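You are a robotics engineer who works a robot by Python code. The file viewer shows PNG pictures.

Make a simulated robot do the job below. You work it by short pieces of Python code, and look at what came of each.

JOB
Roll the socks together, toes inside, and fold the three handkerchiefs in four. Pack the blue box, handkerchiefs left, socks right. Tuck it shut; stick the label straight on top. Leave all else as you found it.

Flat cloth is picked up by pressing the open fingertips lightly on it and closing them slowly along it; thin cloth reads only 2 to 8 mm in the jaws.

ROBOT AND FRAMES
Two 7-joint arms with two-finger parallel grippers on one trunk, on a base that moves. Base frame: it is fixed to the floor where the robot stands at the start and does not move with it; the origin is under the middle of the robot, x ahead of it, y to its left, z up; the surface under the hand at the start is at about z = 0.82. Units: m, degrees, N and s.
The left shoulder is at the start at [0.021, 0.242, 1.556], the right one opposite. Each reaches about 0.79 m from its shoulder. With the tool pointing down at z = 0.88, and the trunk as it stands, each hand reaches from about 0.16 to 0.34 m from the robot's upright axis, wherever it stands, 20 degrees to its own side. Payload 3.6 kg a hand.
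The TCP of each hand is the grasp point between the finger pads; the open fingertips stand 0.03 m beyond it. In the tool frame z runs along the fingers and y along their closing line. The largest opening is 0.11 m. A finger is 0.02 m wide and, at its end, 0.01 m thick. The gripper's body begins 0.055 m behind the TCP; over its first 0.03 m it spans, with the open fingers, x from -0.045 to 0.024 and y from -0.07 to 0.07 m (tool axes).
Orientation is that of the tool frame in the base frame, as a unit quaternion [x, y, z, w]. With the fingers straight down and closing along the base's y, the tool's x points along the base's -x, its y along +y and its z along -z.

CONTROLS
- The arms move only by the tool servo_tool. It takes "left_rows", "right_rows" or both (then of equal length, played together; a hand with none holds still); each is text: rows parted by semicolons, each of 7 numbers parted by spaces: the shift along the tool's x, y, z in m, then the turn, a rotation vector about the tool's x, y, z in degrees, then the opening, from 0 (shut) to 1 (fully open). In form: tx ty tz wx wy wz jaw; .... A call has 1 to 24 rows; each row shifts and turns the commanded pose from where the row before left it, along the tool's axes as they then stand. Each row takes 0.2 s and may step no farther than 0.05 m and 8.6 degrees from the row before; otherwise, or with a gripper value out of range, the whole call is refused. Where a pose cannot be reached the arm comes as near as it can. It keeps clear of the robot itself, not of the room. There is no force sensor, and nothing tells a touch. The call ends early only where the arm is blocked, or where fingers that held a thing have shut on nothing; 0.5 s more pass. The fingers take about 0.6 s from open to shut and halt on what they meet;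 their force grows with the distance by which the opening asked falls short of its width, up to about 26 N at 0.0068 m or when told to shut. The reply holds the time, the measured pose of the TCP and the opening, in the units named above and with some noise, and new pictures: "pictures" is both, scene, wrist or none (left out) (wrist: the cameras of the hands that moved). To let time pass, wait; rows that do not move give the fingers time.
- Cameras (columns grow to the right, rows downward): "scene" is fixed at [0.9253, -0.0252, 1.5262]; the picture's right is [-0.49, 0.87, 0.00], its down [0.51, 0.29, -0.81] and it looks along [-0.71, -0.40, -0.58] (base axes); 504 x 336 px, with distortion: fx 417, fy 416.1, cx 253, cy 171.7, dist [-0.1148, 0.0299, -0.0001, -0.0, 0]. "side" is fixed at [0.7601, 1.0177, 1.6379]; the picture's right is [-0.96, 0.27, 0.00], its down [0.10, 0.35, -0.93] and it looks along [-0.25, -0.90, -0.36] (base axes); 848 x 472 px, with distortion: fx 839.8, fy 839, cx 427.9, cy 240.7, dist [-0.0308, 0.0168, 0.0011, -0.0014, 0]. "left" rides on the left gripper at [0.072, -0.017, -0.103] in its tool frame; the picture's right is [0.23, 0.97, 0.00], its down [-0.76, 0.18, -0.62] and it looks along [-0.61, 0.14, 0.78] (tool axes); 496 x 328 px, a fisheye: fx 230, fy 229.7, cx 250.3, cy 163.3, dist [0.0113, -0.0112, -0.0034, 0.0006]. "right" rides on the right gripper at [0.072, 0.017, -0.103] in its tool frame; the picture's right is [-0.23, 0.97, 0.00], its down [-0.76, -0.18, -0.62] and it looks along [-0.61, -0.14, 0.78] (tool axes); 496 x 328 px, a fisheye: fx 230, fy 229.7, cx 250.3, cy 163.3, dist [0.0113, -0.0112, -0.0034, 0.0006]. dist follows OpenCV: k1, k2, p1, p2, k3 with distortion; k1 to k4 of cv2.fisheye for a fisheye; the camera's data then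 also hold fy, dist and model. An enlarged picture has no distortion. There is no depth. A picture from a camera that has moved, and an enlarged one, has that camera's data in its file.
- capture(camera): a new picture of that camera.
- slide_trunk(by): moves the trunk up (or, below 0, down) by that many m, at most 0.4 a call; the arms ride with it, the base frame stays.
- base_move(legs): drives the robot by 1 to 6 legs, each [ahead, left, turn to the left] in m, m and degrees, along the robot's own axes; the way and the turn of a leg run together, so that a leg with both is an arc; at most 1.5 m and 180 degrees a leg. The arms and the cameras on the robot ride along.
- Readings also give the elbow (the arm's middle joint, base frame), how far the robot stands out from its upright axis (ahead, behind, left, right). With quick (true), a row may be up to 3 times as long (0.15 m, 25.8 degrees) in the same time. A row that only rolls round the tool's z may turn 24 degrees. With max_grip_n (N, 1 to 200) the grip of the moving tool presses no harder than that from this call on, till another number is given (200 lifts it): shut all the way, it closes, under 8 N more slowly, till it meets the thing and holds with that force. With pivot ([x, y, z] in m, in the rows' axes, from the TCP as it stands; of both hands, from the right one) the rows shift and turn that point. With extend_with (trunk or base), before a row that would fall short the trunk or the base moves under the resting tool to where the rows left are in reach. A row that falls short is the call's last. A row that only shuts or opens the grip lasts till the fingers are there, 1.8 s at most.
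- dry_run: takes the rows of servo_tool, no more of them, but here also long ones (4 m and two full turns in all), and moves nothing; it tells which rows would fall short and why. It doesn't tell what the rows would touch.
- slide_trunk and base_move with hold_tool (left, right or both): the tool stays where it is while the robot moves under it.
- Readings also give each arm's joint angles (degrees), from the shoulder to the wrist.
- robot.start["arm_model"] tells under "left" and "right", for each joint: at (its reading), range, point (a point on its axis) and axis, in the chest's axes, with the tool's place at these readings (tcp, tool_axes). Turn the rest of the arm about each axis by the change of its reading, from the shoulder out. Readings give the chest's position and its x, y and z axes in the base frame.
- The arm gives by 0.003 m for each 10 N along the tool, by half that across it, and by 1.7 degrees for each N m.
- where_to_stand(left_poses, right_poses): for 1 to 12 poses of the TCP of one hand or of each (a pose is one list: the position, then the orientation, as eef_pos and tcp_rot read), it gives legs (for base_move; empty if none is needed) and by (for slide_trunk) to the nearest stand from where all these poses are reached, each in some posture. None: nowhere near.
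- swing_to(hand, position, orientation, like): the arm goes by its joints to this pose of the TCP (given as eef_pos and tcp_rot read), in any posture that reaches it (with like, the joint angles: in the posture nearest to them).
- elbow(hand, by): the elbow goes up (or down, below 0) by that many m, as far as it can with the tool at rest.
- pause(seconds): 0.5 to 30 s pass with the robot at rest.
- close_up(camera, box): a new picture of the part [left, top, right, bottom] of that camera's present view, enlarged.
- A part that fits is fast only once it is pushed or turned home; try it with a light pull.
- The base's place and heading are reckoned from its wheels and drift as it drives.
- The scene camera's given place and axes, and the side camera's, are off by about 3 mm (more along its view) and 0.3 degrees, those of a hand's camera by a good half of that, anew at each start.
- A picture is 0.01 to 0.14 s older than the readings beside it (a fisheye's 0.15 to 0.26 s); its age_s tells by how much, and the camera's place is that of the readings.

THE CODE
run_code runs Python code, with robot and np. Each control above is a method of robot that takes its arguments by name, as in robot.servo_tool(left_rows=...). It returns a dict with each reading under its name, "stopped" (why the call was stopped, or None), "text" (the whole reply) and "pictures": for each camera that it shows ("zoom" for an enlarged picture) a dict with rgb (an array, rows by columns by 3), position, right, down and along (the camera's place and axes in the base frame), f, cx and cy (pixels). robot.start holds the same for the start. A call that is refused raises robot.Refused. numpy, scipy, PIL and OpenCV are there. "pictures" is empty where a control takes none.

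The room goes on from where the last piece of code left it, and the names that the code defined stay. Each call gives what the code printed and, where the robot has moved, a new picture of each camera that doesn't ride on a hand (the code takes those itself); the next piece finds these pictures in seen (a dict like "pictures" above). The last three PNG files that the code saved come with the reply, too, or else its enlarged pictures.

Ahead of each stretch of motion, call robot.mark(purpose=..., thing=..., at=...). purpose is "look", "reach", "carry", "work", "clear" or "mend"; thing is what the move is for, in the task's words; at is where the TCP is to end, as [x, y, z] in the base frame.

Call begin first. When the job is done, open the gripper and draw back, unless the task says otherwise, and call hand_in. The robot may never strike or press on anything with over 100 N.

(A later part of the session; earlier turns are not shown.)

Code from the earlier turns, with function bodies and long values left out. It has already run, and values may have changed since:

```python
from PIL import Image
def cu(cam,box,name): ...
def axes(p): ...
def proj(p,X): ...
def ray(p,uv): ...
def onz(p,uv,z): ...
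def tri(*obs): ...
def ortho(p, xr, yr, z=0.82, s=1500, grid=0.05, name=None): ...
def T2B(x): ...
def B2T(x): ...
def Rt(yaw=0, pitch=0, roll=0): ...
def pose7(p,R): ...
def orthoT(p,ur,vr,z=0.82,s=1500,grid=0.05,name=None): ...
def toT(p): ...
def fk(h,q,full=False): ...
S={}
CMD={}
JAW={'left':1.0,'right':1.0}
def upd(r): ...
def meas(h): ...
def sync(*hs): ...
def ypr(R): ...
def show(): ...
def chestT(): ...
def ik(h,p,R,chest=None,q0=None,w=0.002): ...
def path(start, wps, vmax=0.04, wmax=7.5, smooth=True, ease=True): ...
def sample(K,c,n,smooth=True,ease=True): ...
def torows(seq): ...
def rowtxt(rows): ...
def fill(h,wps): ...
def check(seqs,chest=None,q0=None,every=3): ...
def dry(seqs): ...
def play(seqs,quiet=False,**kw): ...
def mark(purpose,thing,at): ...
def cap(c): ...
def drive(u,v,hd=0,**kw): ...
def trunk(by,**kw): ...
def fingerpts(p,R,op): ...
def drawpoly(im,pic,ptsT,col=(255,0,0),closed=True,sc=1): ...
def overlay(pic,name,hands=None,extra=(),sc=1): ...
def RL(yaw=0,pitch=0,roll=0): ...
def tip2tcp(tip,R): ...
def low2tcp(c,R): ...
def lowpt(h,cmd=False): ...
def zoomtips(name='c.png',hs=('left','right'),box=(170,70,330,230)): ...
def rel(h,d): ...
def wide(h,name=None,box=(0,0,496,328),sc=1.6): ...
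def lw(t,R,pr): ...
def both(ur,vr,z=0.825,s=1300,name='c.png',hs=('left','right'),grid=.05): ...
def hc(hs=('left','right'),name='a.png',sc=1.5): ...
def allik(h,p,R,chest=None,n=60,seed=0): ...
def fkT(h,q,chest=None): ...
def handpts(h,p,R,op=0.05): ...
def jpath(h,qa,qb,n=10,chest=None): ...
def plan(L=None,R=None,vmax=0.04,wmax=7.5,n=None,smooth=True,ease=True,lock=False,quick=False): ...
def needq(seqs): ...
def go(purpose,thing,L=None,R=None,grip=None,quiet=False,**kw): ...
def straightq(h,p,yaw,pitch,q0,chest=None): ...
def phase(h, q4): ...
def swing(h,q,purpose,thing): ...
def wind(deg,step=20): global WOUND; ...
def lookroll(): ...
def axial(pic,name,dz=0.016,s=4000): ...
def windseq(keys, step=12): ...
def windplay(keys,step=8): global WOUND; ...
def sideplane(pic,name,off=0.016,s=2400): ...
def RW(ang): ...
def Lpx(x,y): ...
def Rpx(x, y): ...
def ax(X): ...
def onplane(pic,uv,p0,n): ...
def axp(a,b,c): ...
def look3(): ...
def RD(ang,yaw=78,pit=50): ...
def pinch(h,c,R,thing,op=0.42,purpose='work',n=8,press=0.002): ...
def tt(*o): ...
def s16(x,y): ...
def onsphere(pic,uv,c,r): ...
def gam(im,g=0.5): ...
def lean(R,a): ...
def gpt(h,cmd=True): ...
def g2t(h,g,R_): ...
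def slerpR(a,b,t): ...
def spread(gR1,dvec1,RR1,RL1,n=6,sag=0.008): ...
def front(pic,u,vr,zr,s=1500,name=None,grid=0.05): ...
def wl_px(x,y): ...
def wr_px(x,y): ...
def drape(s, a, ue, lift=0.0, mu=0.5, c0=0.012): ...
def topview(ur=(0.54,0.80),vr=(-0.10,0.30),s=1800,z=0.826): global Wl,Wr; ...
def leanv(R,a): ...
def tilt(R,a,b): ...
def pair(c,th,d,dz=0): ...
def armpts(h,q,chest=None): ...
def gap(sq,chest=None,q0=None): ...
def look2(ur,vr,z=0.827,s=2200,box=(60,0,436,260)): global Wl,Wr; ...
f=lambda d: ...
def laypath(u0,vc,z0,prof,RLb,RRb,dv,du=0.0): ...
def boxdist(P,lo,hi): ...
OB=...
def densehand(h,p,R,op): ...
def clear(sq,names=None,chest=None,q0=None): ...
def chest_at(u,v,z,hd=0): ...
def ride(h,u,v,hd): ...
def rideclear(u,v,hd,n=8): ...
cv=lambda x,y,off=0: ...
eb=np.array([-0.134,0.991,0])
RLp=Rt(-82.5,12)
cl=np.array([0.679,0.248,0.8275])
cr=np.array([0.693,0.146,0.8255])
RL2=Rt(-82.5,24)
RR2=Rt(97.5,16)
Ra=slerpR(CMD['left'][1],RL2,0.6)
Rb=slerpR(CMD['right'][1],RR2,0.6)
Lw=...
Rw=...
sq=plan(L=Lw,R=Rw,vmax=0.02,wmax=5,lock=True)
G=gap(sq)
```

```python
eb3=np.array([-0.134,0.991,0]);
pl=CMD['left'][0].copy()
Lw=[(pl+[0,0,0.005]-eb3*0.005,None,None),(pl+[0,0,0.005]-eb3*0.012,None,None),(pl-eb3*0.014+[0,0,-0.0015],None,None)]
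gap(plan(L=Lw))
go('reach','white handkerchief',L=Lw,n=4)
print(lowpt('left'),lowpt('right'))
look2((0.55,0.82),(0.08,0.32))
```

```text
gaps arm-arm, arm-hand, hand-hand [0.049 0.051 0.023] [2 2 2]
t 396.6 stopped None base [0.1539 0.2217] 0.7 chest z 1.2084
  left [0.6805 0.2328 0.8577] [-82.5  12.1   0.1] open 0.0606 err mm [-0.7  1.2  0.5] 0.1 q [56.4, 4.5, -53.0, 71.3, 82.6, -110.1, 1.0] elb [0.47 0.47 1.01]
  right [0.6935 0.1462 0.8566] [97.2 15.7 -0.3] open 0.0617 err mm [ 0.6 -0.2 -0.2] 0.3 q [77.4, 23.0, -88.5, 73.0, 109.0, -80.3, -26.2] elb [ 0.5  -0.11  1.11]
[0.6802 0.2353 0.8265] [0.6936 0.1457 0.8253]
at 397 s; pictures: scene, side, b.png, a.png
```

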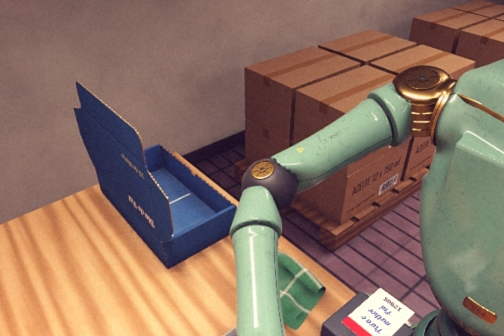

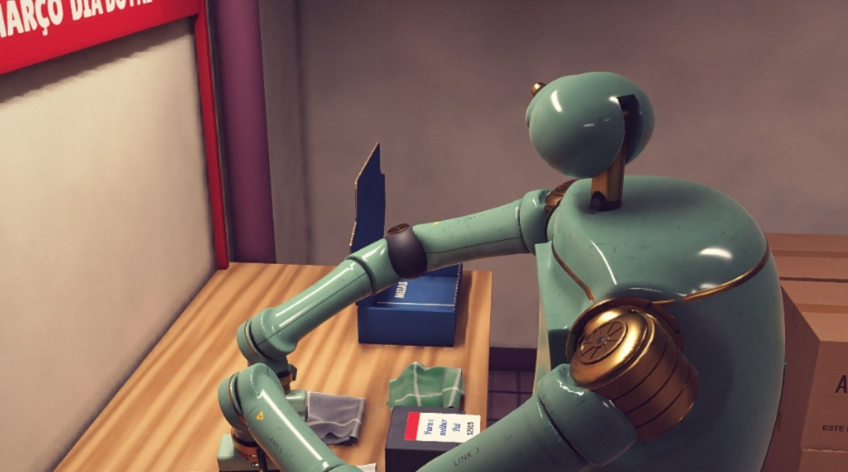

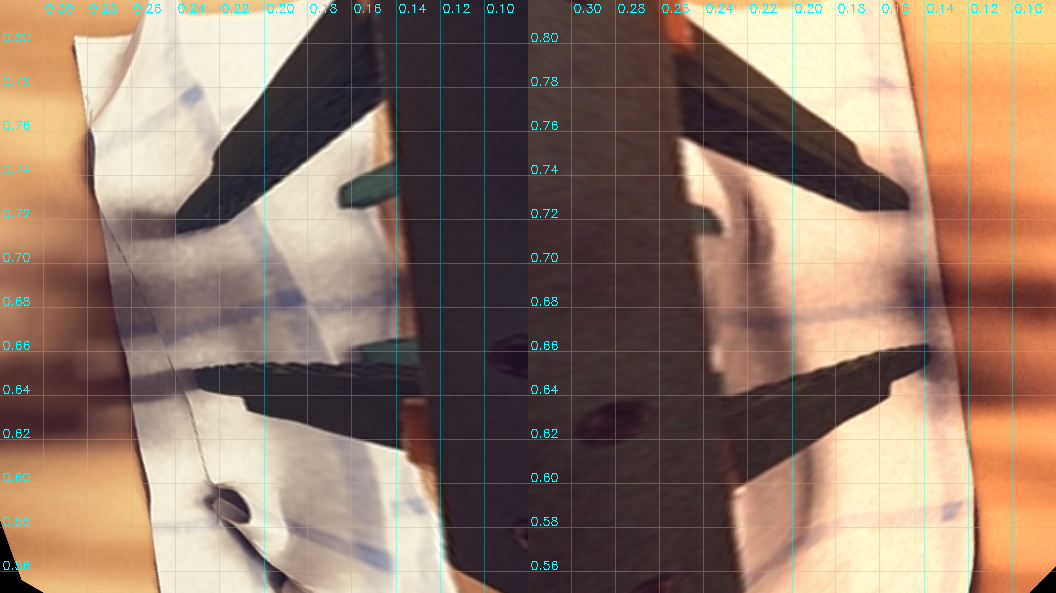

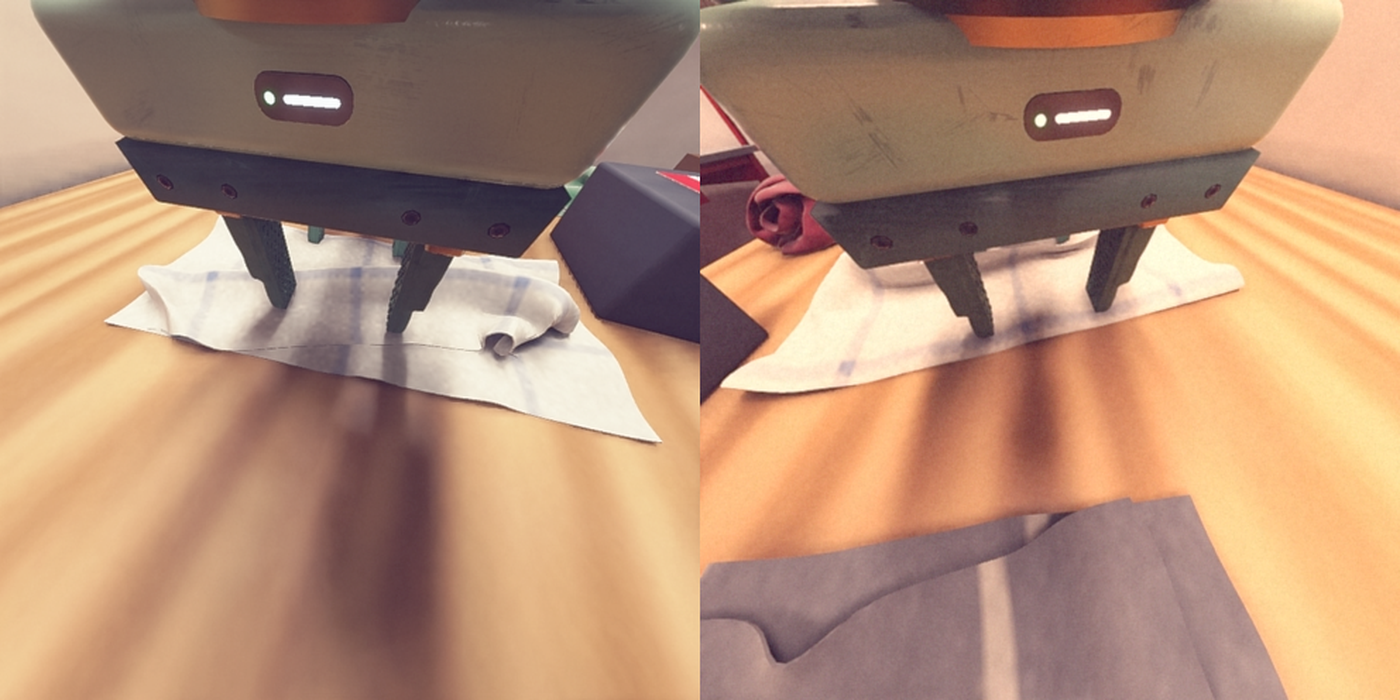

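```python
dzl=0.8222-lowpt('left',True)[2];dzr=0.8222-lowpt('right',True)[2];print(dzl,dzr)
go('reach','white handkerchief',L=[(rel('left',[0,0,dzl]),None,None)],R=[(rel('right',[0,0,dzr]),None,None)],n=2)
print(lowpt('left'),lowpt('right'))
```

```text
-0.0038000000000001366 -0.0032999999999999696
t 397.5 stopped None base [0.1539 0.2217] 0.7 chest z 1.2085
  left [0.6808 0.2321 0.8558] [-81.6  12.2   1. ] open 0.0606 err mm [-0.5  0.6  2.4] 0.3 q [56.3, 4.3, -53.0, 70.7, 82.1, -109.5, 0.4] elb [0.47 0.47 1.01]
  right [0.6943 0.1465 0.8561] [96.4 15.8 -1.1] open 0.0615 err mm [1.3 0.1 2.6] 0.4 q [77.2, 22.8, -88.4, 72.6, 108.7, -80.1, -26.5] elb [ 0.5  -0.11  1.1 ]
[0.6806 0.2346 0.8246] [0.6945 0.146  0.8248]
at 397 s; pictures: scene, side
```

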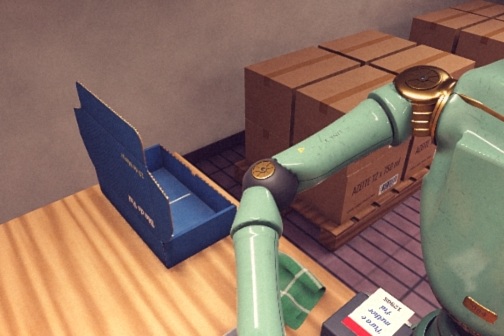

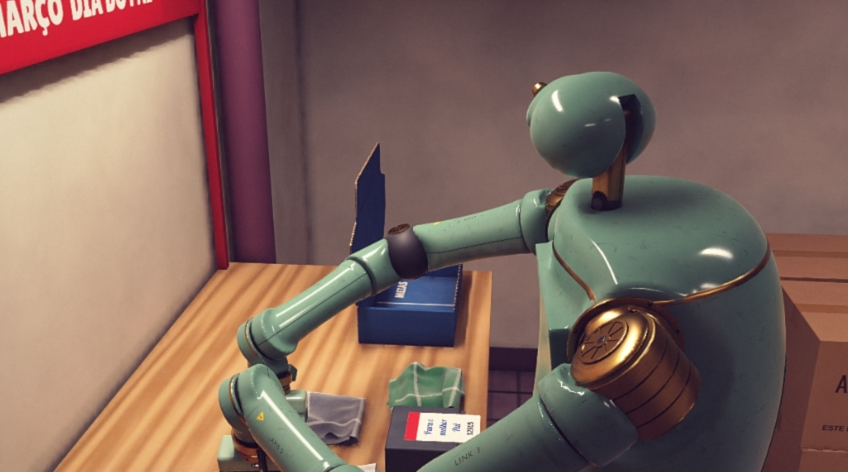

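```python
go('work','white handkerchief',L=[(None,None,0.0)],R=[(None,None,0.0)],n=11,ease=False)
look2((0.55,0.82),(0.08,0.32))
```

```text
STOPPED t: 402.8
left_eef_pos: [0.7192, -0.015, 0.856]
left_tcp_rot: [0.777, 0.621, -0.084, 0.064]
left_opening: 0.0059
left_joint angles: [56.5, 4.2, -53.0, 70.3, 82.7, -109.9, 0.4]
left_elbow: [0.599, 0.2809, 1.0138]
right_eef_pos: [0.7027, -0.0994, 0.8576]
right_tcp_rot: [-0.619, 0.772, 0.087, 0.112]
right_opening: 0.0097
right_joint angles: [77.2, 23.0, -88.1, 72.9, 109.0, -80.1, -26.6]
right_elbow: [0.4361, -0.2748, 1.1041]
left joints allow a turn about the tool's z of: [170.0, -180.0]
right joints allow a turn about the tool's z of: [230.0, -150.0]
trunk travel left (down, up): [-0.322, 0.441]
robot x, y, heading: [0.2205, 0.1557, -19.3]
stands out: [0.6, 0.3, 0.32, 0.4]
chest position: [0.2658, 0.1432, 1.2082]
chest axes: [[0.9347, -0.3313, -0.1289], [0.3341, 0.9425, 0.0], [0.1215, -0.043, 0.9917]]
stopped in row 10 (left hand): the held thing left the tool; the commanded pose is now the measured one
t 402.8 stopped stopped in row 10 (left hand): the held thing left the tool; the commanded pose is now the measured one base [0.1539 0.2217] 0.7 chest z 1.2082
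  left [0.681  0.2319 0.856 ] [-84.1  12.1  -1.3] open 0.0059 err mm [-0.3  0.3  2.6] 0.4 q [56.5, 4.2, -53.0, 70.3, 82.7, -109.9, 0.4] elb [0.47 0.47 1.01]
  right [0.6943 0.1469 0.8576] [96.6 16.3 -0.9] open 0.0097 err mm [1.4 0.6 4.1] 0.4 q [77.2, 23.0, -88.1, 72.9, 109.0, -80.1, -26.6] elb [ 0.5  -0.11  1.1 ]
Traceback (most recent call last):
  File "code176", line 1, in <module>
    go('work','white handkerchief',L=[(None,None,0.0)],R=[(None,None,0.0)],n=11,ease=False)
    ~~^^^^^^^^^^^^^^^^^^^^^^^^^^^^^^^^^^^^^^^^^^^^^^^^^^^^^^^^^^^^^^^^^^^^^^^^^^^^^^^^^^^^^
  File "code27", line 31, in go
    if not ok: raise RuntimeError('stopped')
               ^^^^^^^^^^^^^^^^^^^^^^^^^^^^^
RuntimeError: stopped
at 403 s; pictures: scene, side
```

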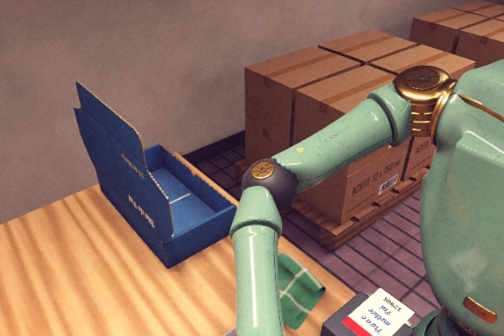

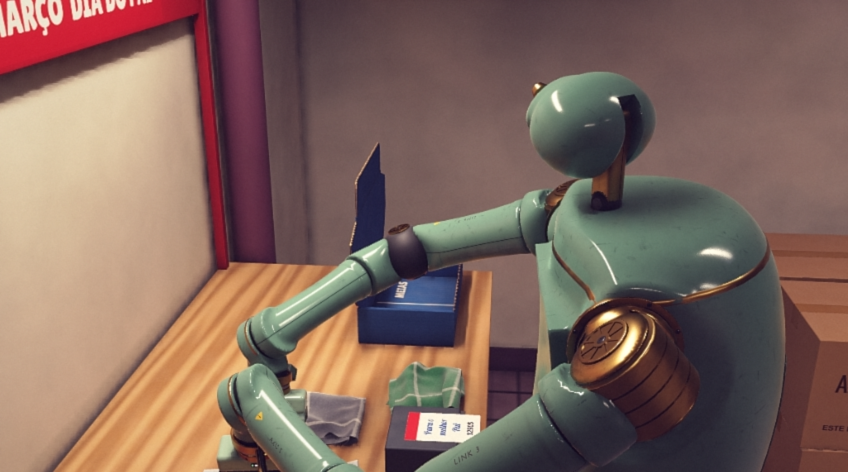

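```python
look2((0.55,0.82),(0.08,0.32));print(JAW,CMD['left'][0],CMD['right'][0])
```

```text
{'left': np.float64(0.0), 'right': np.float64(0.0)} [0.681  0.2319 0.856 ] [0.6943 0.1469 0.8576]
at 403 s; pictures: b.png, a.png
```

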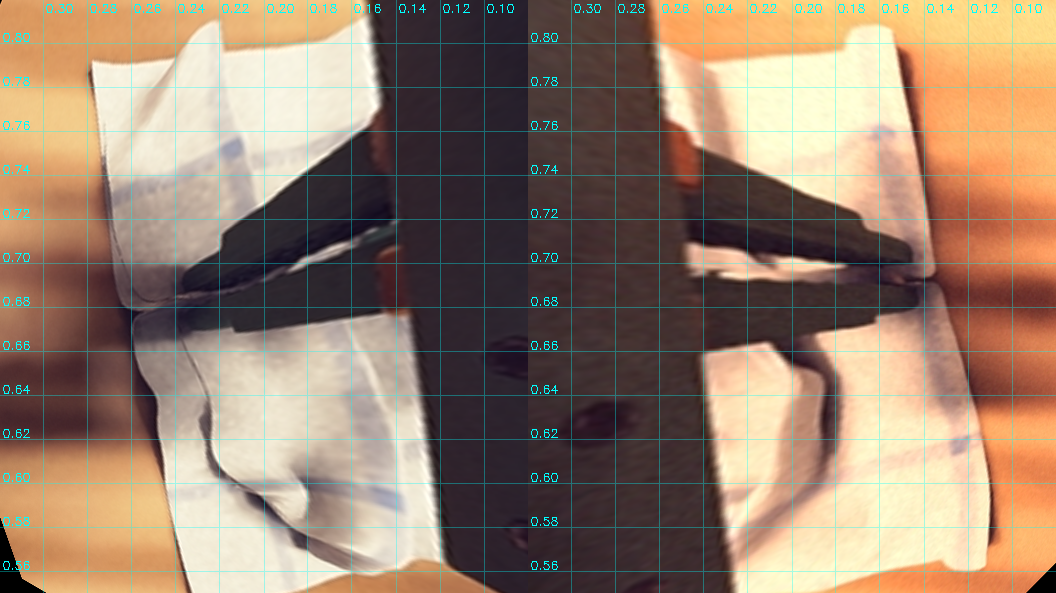

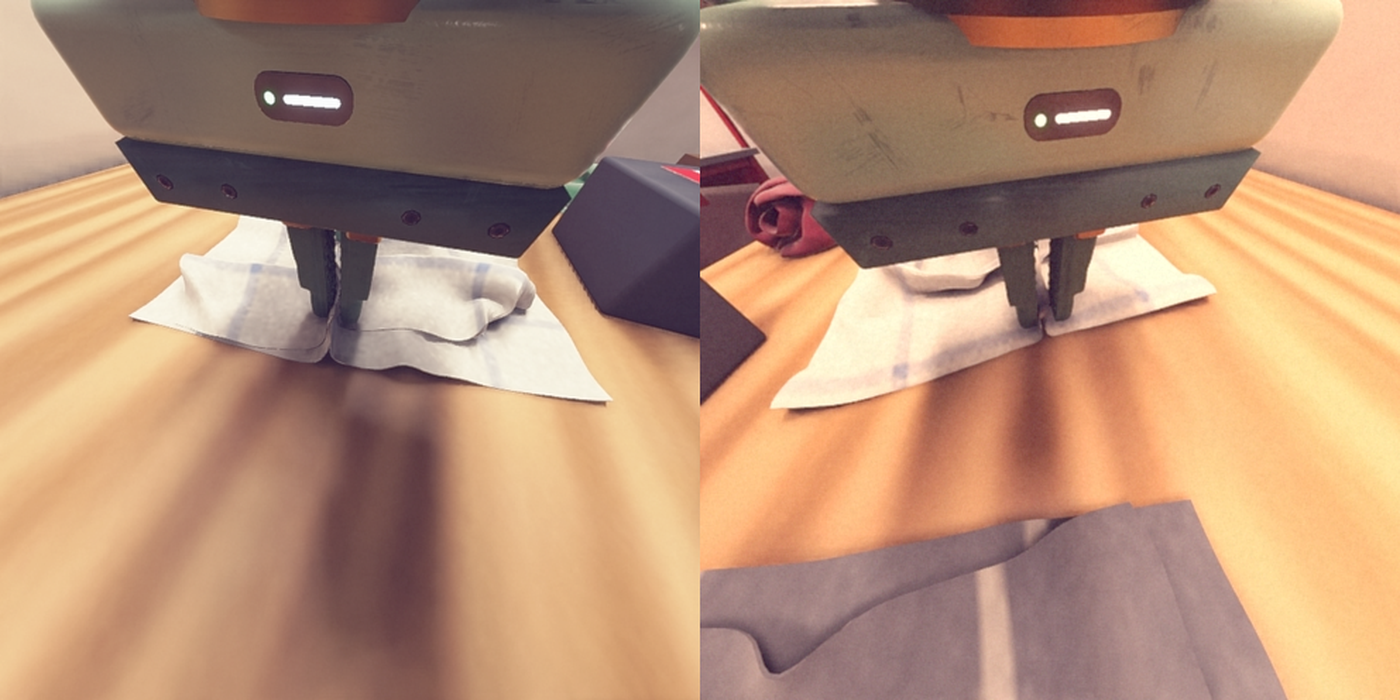

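```python
gl,gr=gpt('left'),gpt('right');print(gl,gr,np.linalg.norm(gl-gr))
dv=np.linalg.norm((gl-gr)[:2]);c=(gl+gr)/2
RLb=Rt(-90,12);RRb=Rt(90,14)
Lw=[(rel('left',[0,0,0.006]),None,0.0),(rel('left',[0,0,0.06]),None,0.0),(rel('left',[0,0,0.12]),None,0.0),(g2t('left',[c[0]-0.02,c[1]+dv/2,1.02],RLb),RLb,0.0)]
Rw=[(rel('right',[0,0,0.0045]),None,0.0),(rel('right',[0,0,0.0585]),None,0.0),(rel('right',[0,0,0.1185]),None,0.0),(g2t('right',[c[0]-0.02,c[1]-dv/2,1.02],RRb),RRb,0.0)]
sq=plan(L=Lw,R=Rw,vmax=0.02,lock=True);gap(sq);check(sq,every=0);print(len(sq['left']))
go('work','white handkerchief',L=Lw,R=Rw,vmax=0.02,lock=True)
hc()
```

```text
[0.6805 0.2343 0.8248] [0.6945 0.1467 0.8263] 0.08873201055579673
gaps arm-arm, arm-hand, hand-hand [0.043 0.046 0.02 ] [11 11 11]
left worst 0.0002
right worst 0.0001
12
t 405.5 stopped None base [0.1539 0.2217] 0.7 chest z 1.2086
  left [0.6675 0.2329 1.0508] [-88.8  12.1   1. ] open 0.0027 err mm [-0.   0.6 -0.4] 0.3 q [77.9, 8.4, -55.2, 82.9, 119.9, -134.6, 24.1] elb [0.52 0.49 1.12]
  right [0.6683 0.1476 1.0493] [90.6 14.   0.7] open 0.0031 err mm [ 0.8 -0.1 -2. ] 0.2 q [99.3, 29.2, -87.7, 91.2, 127.8, -97.0, 1.8] elb [ 0.51 -0.14  1.22]
at 407 s; pictures: scene, side, a.png
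```

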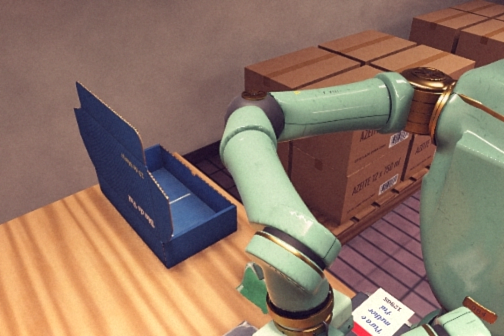

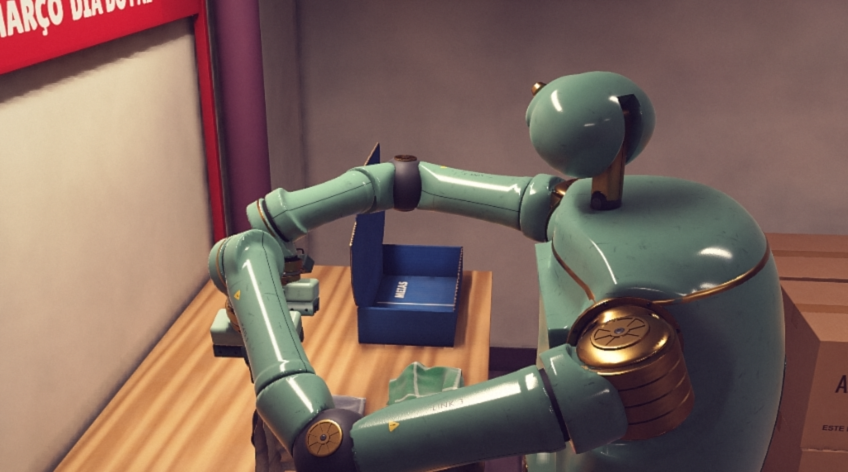

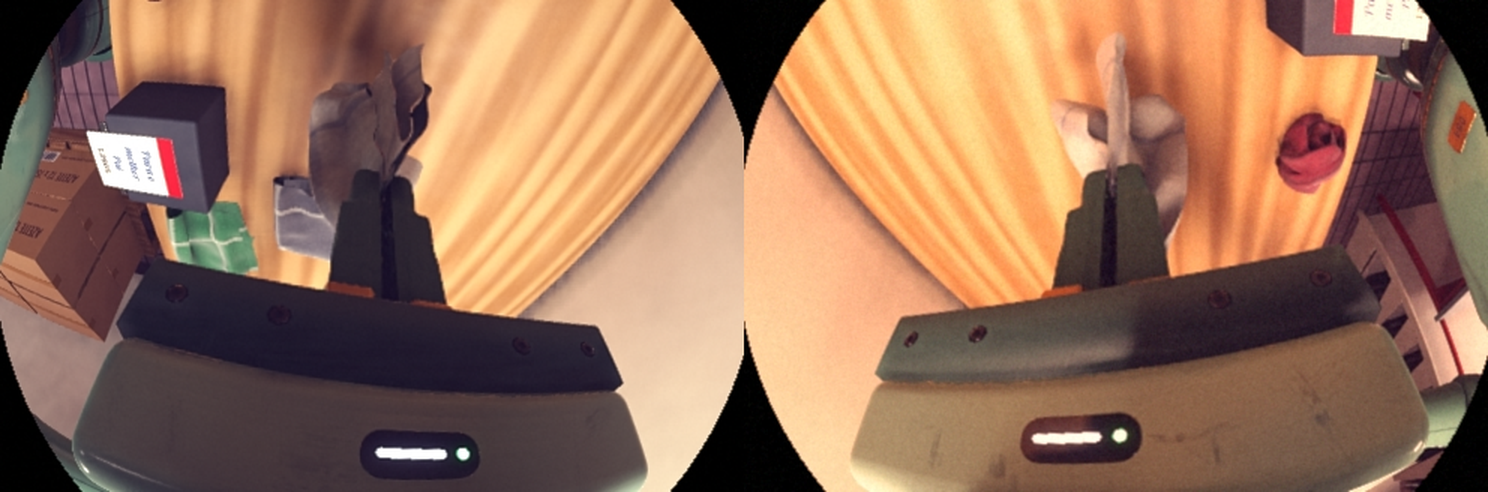

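```python
a=robot.close_up(camera='left',box=[180,10,330,160])['pictures']['zoom'];b=robot.close_up(camera='right',box=[175,10,325,160])['pictures']['zoom']
Image.fromarray(np.hstack([gam(a['rgb'][::-1,::-1],.65),gam(b['rgb'][::-1,::-1],.75)])).resize((1500,750),Image.LANCZOS).save('a.png')
s=robot.close_up(camera='side',box=[190,330,340,472])['pictures']['zoom'];Image.fromarray(gam(s['rgb'],.7)).save('b.png');print(s['rgb'].shape)
```

```text
(475, 848, 3)
at 407 s; pictures: a.png, b.png
```

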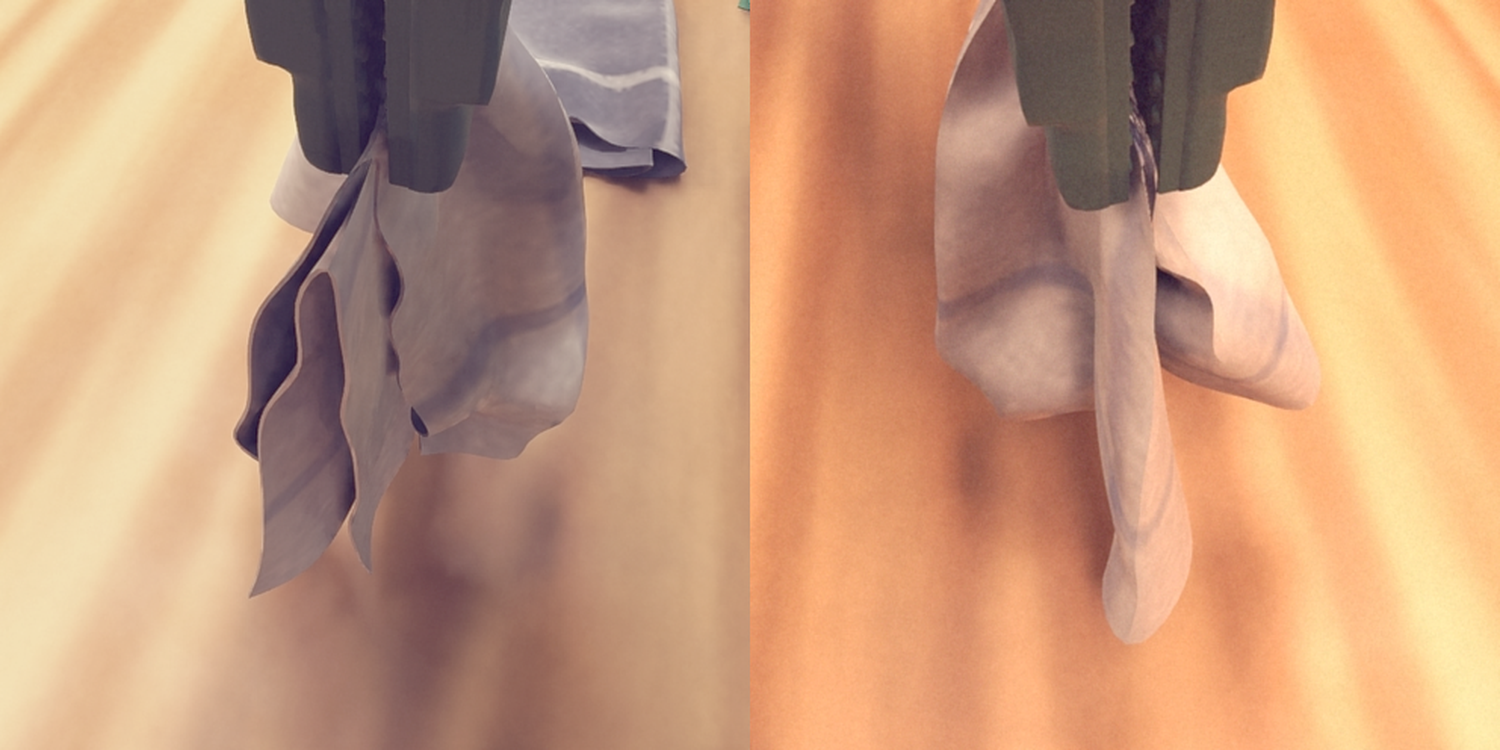

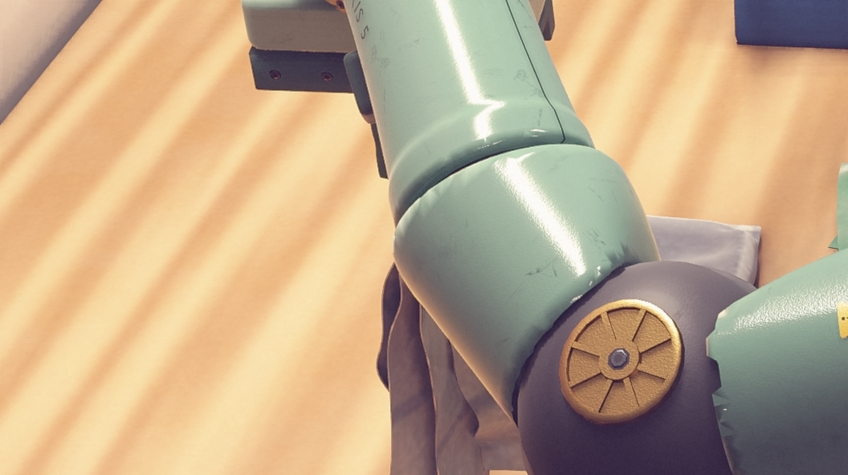

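```python
prof=[(0,0.137,32),(0.012,0.122,32),(0.036,0.106,30),(0.072,0.09,26),(0.102,0.062,20),(0.125,0.034,14)]
Lw,Rw=laypath(0.595,-0.403,0.825,prof,RLb,RRb,dv)
def seqof(W,j=0): return [(p,R_,j) for p,R_ in W]
sq={'left':seqof(Lw),'right':seqof(Rw)}
for zc in (1.21,1.3,1.4,1.48):
  for ub in (0.08,0.155):
    ch=chest_at(ub,-0.40,zc,0)
    print('---',zc,ub)
    q0={h:S[h+'_joint angles'] for h in sq}
    for h in sq:
        q=q0[h];out=[]
        for i,(p,R_,j) in enumerate(sq[h]):
            q,e,el=ik(h,p,R_,ch,q)
            if i in(0,5): out.append((np.round(q).astype(int).tolist(),round(e,3)))
        print(h,out)
    clear(sq,chest=ch,q0=q0)
```

```text
--- 1.21 0.08
left [([54, 17, -53, 114, 70, -120, 12], np.float64(0.0)), ([41, 21, -59, 121, 77, -124, 23], np.float64(0.0))]
right [([89, 31, -93, 115, 73, -83, 21], np.float64(0.0)), ([79, 31, -99, 123, 75, -83, 30], np.float64(0.0))]
left {'wing': (0.018, 0, 'hand'), 'lid': (0.003, 0, 'hand'), 'lwall': (0.034, 5, 'hand'), 'fwall': (0.005, 5, 'hand')}
right {'lid': (0.002, 0, 'hand'), 'fwall': (0.006, 5, 'hand')}
--- 1.21 0.155
left [([55, 21, -61, 129, 77, -130, 31], np.float64(0.0)), ([40, 24, -70, 134, 76, -129, 39], np.float64(0.0))]
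right [([91, 32, -97, 131, 72, -92, 38], np.float64(0.0)), ([78, 30, -106, 135, 70, -91, 47], np.float64(0.0))]
left {'wing': (0.018, 0, 'hand'), 'lid': (0.003, 0, 'hand'), 'lwall': (0.034, 5, 'hand'), 'fwall': (0.005, 5, 'hand')}
right {'lid': (0.002, 0, 'hand'), 'fwall': (0.006, 5, 'hand')}
--- 1.3 0.08
left [([44, 18, -56, 108, 52, -102, 0], np.float64(0.0)), ([31, 21, -60, 110, 57, -104, 6], np.float64(0.0))]
right [([77, 30, -95, 109, 58, -76, 18], np.float64(0.0)), ([66, 30, -101, 112, 61, -75, 23], np.float64(0.0))]
left {'wing': (0.018, 0, 'hand'), 'lid': (0.003, 0, 'hand'), 'lwall': (0.034, 5, 'hand'), 'fwall': (0.005, 5, 'hand')}
right {'lid': (0.002, 0, 'hand'), 'fwall': (0.006, 5, 'hand')}
--- 1.3 0.155
left [([41, 23, -63, 122, 52, -111, 14], np.float64(0.0)), ([28, 25, -69, 122, 53, -108, 18], np.float64(0.0))]
right [([76, 31, -100, 124, 55, -87, 34], np.float64(0.0)), ([64, 30, -107, 124, 53, -83, 38], np.float64(0.0))]
left {'wing': (0.018, 0, 'hand'), 'lid': (0.003, 0, 'hand'), 'lwall': (0.034, 5, 'hand'), 'fwall': (0.005, 5, 'hand')}
right {'lid': (0.002, 0, 'hand'), 'fwall': (0.006, 5, 'hand')}
--- 1.4 0.08
left [([38, 18, -60, 95, 37, -81, -9], np.float64(0.0)), ([27, 19, -63, 93, 43, -81, -7], np.float64(0.0))]
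right [([65, 26, -96, 96, 43, -65, 14], np.float64(0.0)), ([55, 25, -101, 94, 49, -61, 14], np.float64(0.0))]
left {'wing': (0.018, 0, 'hand'), 'lid': (0.003, 0, 'hand'), 'lwall': (0.034, 5, 'hand'), 'fwall': (0.005, 5, 'hand')}
right {'lid': (0.002, 0, 'hand'), 'fwall': (0.006, 5, 'hand')}
--- 1.4 0.155
left [([32, 23, -66, 109, 33, -88, 3], np.float64(0.0)), ([22, 23, -71, 104, 37, -84, 4], np.float64(0.0))]
right [([62, 29, -101, 110, 37, -76, 28], np.float64(0.0)), ([52, 27, -107, 105, 39, -69, 28], np.float64(0.0))]
left {'wing': (0.018, 0, 'hand'), 'lid': (0.003, 0, 'hand'), 'lwall': (0.034, 5, 'hand'), 'fwall': (0.005, 5, 'hand')}
right {'lid': (0.002, 0, 'hand'), 'fwall': (0.006, 5, 'hand')}
--- 1.48 0.08
left [([35, 15, -62, 80, 27, -64, -14], np.float64(0.0)), ([27, 13, -66, 73, 35, -62, -15], np.float64(0.0))]
right [([56, 21, -96, 81, 32, -53, 10], np.float64(0.0)), ([48, 18, -102, 75, 42, -47, 6], np.float64(0.0))]
left {'wing': (0.018, 0, 'hand'), 'lid': (0.003, 0, 'hand'), 'lwall': (0.034, 5, 'hand'), 'fwall': (0.005, 5, 'hand')}
right {'lid': (0.002, 0, 'hand'), 'fwall': (0.006, 5, 'hand')}
--- 1.48 0.155
left [([28, 20, -67, 94, 21, -71, -2], np.float64(0.0)), ([21, 19, -72, 85, 28, -66, -3], np.float64(0.0))]
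right [([53, 26, -100, 95, 25, -64, 23], np.float64(0.0)), ([44, 22, -106, 86, 31, -55, 22], np.float64(0.0))]
left {'wing': (0.018, 0, 'hand'), 'lid': (0.003, 0, 'hand'), 'lwall': (0.034, 5, 'hand'), 'fwall': (0.005, 5, 'hand')}
right {'lid': (0.002, 0, 'hand'), 'fwall': (0.006, 5, 'hand')}
at 407 s; pictures: none, as the robot has not moved
```

```python
sc=seen['scene'] if 'scene' in seen else cap('scene');sd=seen['side'] if 'side' in seen else cap('side')
for c in [(0.53,0.10),(0.53,0.05),(0.53,0.0),(0.52,-0.1)]:
    P=np.array([T2B([c[0],c[1]+s*0.07,z]) for s in(1,-1) for z in(1.07,0.94)])
    print(c,proj(sc,P).round().tolist(),proj(sd,P).round().tolist())
for vb in (-0.2,-0.27):
    ch=chest_at(0.154,vb,1.40,0)
    for nm,(Lw_,Rw_) in dict(box=(Lw,Rw),grey=laypath(0.60,-0.02,0.825,[(0,0,0),(0,0.2,0)],RLb,RRb,0.11),green=laypath(0.47,-0.09,0.825,[(0,0,0),(0,0.2,0)],RLb,RRb,0.11)).items():
        s_={'left':seqof(Lw_),'right':seqof(Rw_)};print('--',vb,nm)
        for h in s_:
            q=S[h+'_joint angles'];out=[]
            for i,(p,R_,j) in enumerate(s_[h]):
                q,e,el=ik(h,p,R_,ch,q)
                if i in(0,len(s_[h])-1): out.append((np.round(q).astype(int).tolist(),float(round(e,3))))
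            print(h,out)
```

```text
(0.53, 0.1) [[396.0, 314.0], [377.0, 366.0], [317.0, 254.0], [309.0, 308.0]] [[368.0, 345.0], [370.0, 423.0], [380.0, 303.0], [382.0, 375.0]]
(0.53, 0.05) [[365.0, 291.0], [351.0, 344.0], [293.0, 236.0], [289.0, 290.0]] [[372.0, 329.0], [374.0, 405.0], [384.0, 290.0], [386.0, 360.0]]
(0.53, 0.0) [[337.0, 270.0], [327.0, 323.0], [271.0, 220.0], [269.0, 273.0]] [[377.0, 314.0], [379.0, 388.0], [388.0, 277.0], [389.0, 346.0]]
(0.52, -0.1) [[293.0, 230.0], [289.0, 283.0], [237.0, 189.0], [239.0, 241.0]] [[391.0, 287.0], [392.0, 357.0], [400.0, 255.0], [401.0, 320.0]]
-- -0.2 box
left [([46, -10, -82, 74, 33, -88, 17], 0.0), ([35, -11, -86, 68, 38, -81, 17], 0.0)]
right [([54, 63, -91, 116, 33, -47, 0], 0.0), ([45, 60, -99, 111, 36, -44, -1], 0.0)]
-- -0.2 grey
left [([27, 26, -37, 72, 69, -85, -45], 0.0), ([36, 40, -35, 106, 99, -119, -9], 0.0)]
right [([54, -21, -90, 20, 84, -55, -31], 0.013), ([73, -4, -88, 72, 95, -86, 10], 0.0)]
-- -0.2 green
left [([13, 32, -48, 99, 58, -83, -22], 0.0), ([26, 43, -45, 132, 92, -120, 14], 0.0)]
right [([53, 6, -105, 78, 64, -62, 14], 0.0), ([74, 12, -98, 112, 86, -87, 38], 0.0)]
-- -0.27 box
left [([42, 2, -77, 90, 33, -91, 14], 0.0), ([32, 2, -82, 84, 37, -86, 15], 0.0)]
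right [([57, 52, -94, 117, 33, -59, 11], 0.0), ([47, 50, -101, 112, 35, -55, 11], 0.0)]
-- -0.27 grey
left [([26, 30, -30, 69, 73, -85, -55], 0.0), ([32, 47, -29, 103, 102, -116, -20], 0.0)]
right [([53, -21, -90, 23, 76, -52, -24], 0.073), ([71, -19, -83, 51, 91, -87, 4], 0.0)]
-- -0.27 green
left [([8, 39, -39, 99, 63, -80, -33], 0.0), ([18, 55, -35, 133, 93, -109, -1], 0.0)]
right [([53, -7, -107, 64, 68, -60, 12], 0.0), ([74, -1, -98, 99, 88, -87, 38], 0.0)]
at 407 s; pictures: none, as the robot has not moved
```

```python
mark('carry','white handkerchief',CMD['left'][0]);trunk(0.19,hold_tool='both')
Lw,Rw=laypath(0.53,0.06,1.07,[(0,0,0)],RLb,RRb,dv)
sq=plan(L=Lw,R=Rw,vmax=0.03,lock=True);gap(sq);check(sq,every=0)
go('carry','white handkerchief',L=Lw,R=Rw,vmax=0.03,lock=True)
```

```text
t 409.9 stopped None base [0.1539 0.2217] 0.7 chest z 1.3958
  left [0.6673 0.2322 1.0497] [-89.7  12.1   0.4] open 0.0027 err mm [0. 0. 0.] 0.0 q [53.9, 1.1, -51.1, 61.1, 82.9, -108.7, -12.4] elb [0.44 0.45 1.22]
  right [0.6679 0.1479 1.0491] [90.1 13.8  0.2] open 0.0031 err mm [0. 0. 0.] 0.0 q [74.1, 21.4, -91.9, 71.3, 108.4, -78.5, -18.5] elb [ 0.47 -0.1   1.3 ]
gaps arm-arm, arm-hand, hand-hand [0.043 0.045 0.019] [0 0 0]
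left worst 0.0
right worst 0.0
t 412.6 stopped None base [0.1539 0.2218] 0.7 chest z 1.3986
  left [0.5303 0.1012 1.1023] [-90.1  12.   -0.1] open 0.0027 err mm [ 0.3 -0.6  1.1] 0.1 q [50.3, -8.6, -62.3, 82.5, 88.1, -122.8, 24.3] elb [0.42 0.4  1.21]
  right [0.5298 0.0169 1.1021] [90. 14.  0.] open 0.0031 err mm [-0.2 -0.2  0.8] 0.0 q [76.3, 57.9, -93.5, 117.5, 104.8, -79.3, -7.7] elb [ 0.37 -0.26  1.35]
at 413 s; pictures: scene, side
```

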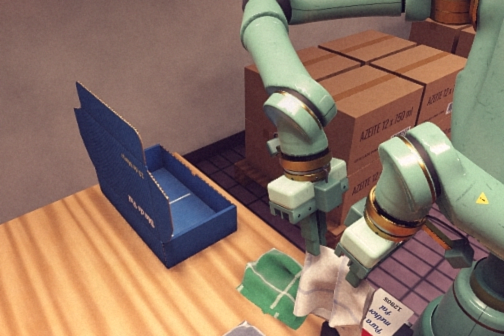

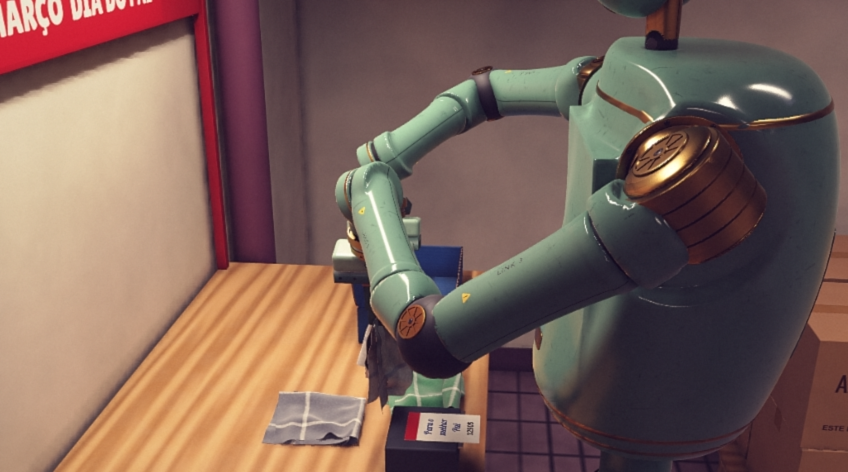

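```python
s1=robot.close_up(camera='scene',box=[270,230,420,336])['pictures']['zoom'];s2=robot.close_up(camera='side',box=[310,310,470,420])['pictures']['zoom']
Image.fromarray(gam(s1['rgb'],.9)).resize((1200,800),Image.LANCZOS).save('a.png');Image.fromarray(gam(s2['rgb'],.6)).resize((1272,712),Image.LANCZOS).save('b.png')
a=robot.close_up(camera='left',box=[180,10,330,160])['pictures']['zoom'];b=robot.close_up(camera='right',box=[175,10,325,160])['pictures']['zoom']
Image.fromarray(np.hstack([gam(a['rgb'][::-1,::-1],.65),gam(b['rgb'][::-1,::-1],.75)])).resize((1500,750),Image.LANCZOS).save('c.png')
```

```text
at 414 s; pictures: a.png, b.png, c.png
```

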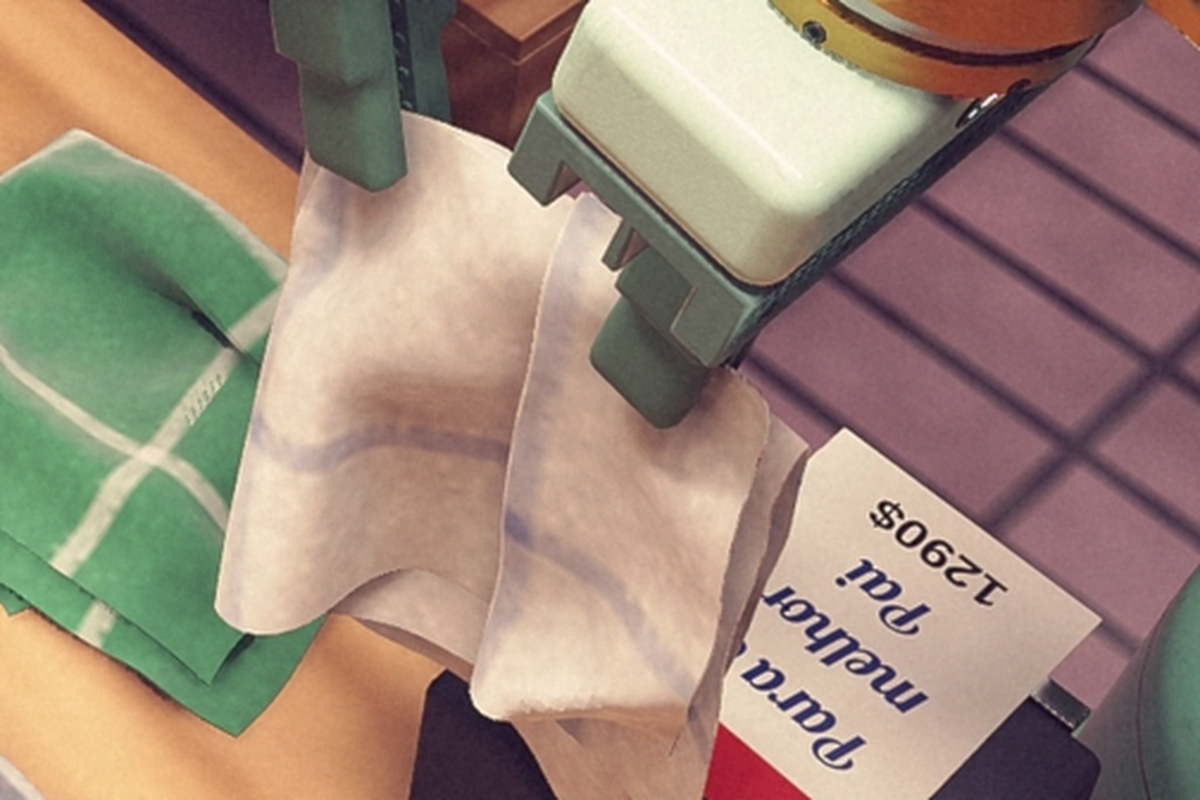

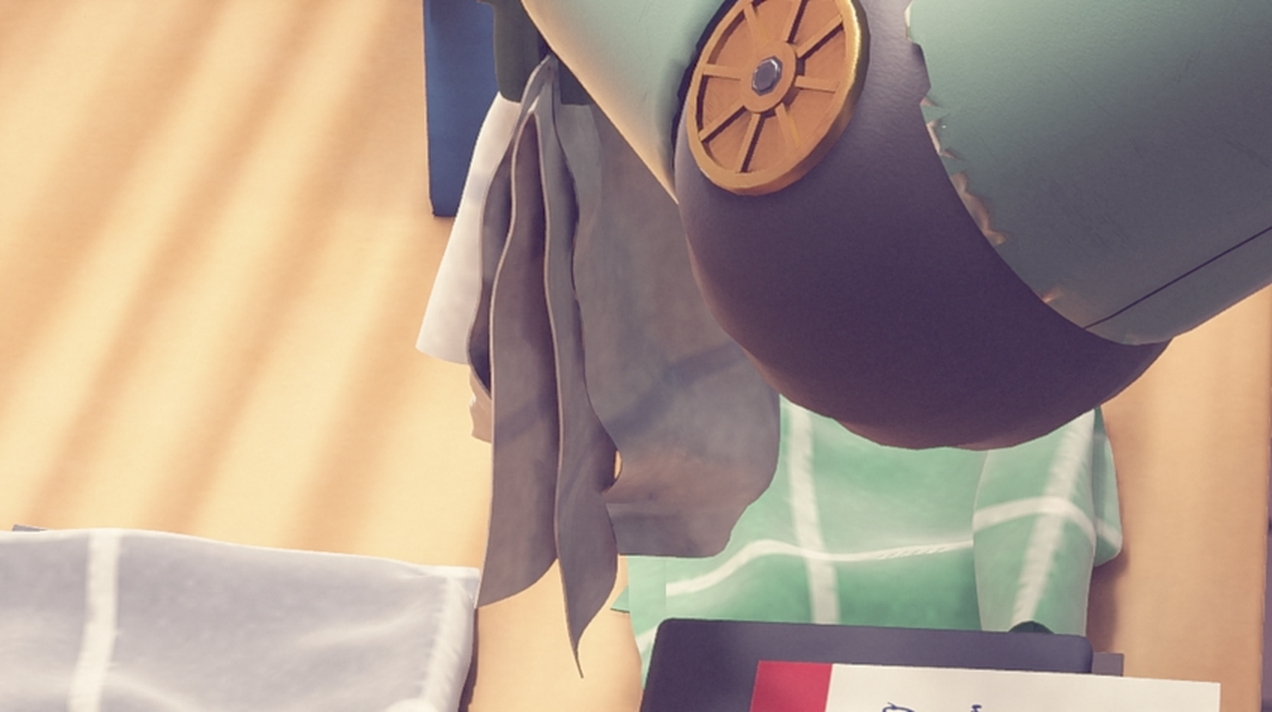

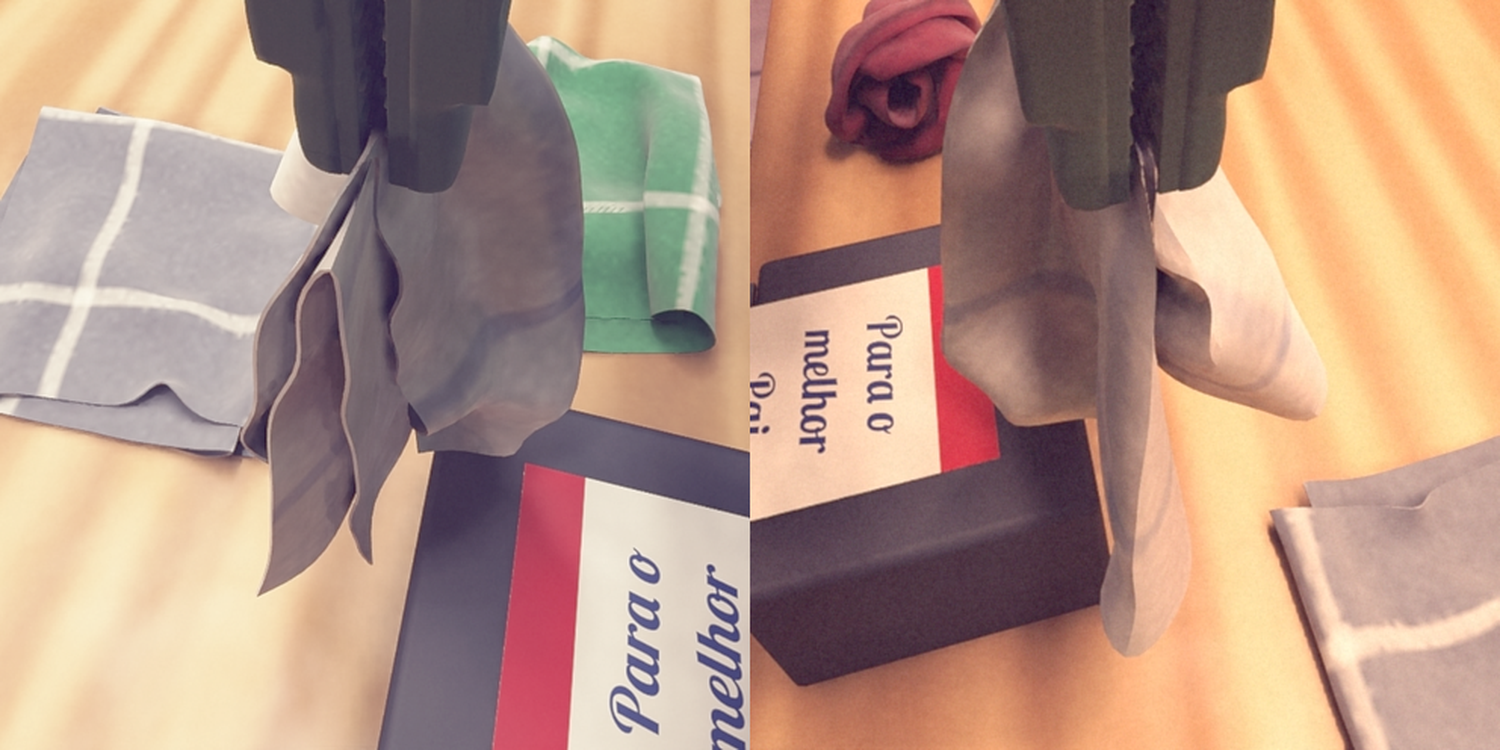

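```python
def shake(offs,thing,hs=('left','right'),purpose='work'):
    sq={h:[(CMD[h][0].copy(),CMD[h][1],JAW[h])]+[(CMD[h][0]+np.array(o,float),CMD[h][1],JAW[h]) for o in offs] for h in hs}
    mark(purpose,thing,sq[hs[0]][-1][0]);return play(sq,quick=True)
def hangviews(b1=[270,230,420,336],b2=[310,310,470,420]):
    s1=robot.close_up(camera='scene',box=b1)['pictures']['zoom'];s2=robot.close_up(camera='side',box=b2)['pictures']['zoom']
    A=np.array(Image.fromarray(gam(s1['rgb'],.9)).resize((750,500),Image.LANCZOS));B=np.array(Image.fromarray(gam(s2['rgb'],.6)).resize((893,500),Image.LANCZOS))
    Image.fromarray(np.hstack([A,B])).save('a.png')
    a=robot.close_up(camera='left',box=[180,10,330,160])['pictures']['zoom'];b=robot.close_up(camera='right',box=[175,10,325,160])['pictures']['zoom']
    Image.fromarray(np.hstack([gam(a['rgb'][::-1,::-1],.65),gam(b['rgb'][::-1,::-1],.75)])).resize((1400,700),Image.LANCZOS).save('c.png')
shake([(0.035,0,0.02),(-0.035,0,0.02),(0.035,0,0.02),(-0.035,0,0.02),(0.03,0,0.02),(0,0,0.0),(0,0,0)],'white handkerchief')
import time;time.sleep(1.5)
hangviews()
```

```text
t 416.7 stopped None base [0.154  0.2218] 0.7 chest z 1.3984
  left [0.5291 0.102  1.1024] [-90.   12.   -0.1] open 0.0027 err mm [-0.9  0.2  1.2] 0.1 q [50.1, -8.5, -62.2, 82.9, 88.2, -123.3, 24.7] elb [0.42 0.4  1.21]
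  right [0.5287 0.0165 1.1023] [89.9 14.   0. ] open 0.0031 err mm [-1.3 -0.6  1. ] 0.1 q [75.8, 58.0, -92.8, 117.6, 104.9, -79.8, -7.6] elb [ 0.37 -0.26  1.35]
at 419 s; pictures: scene, side, a.png, c.png
```

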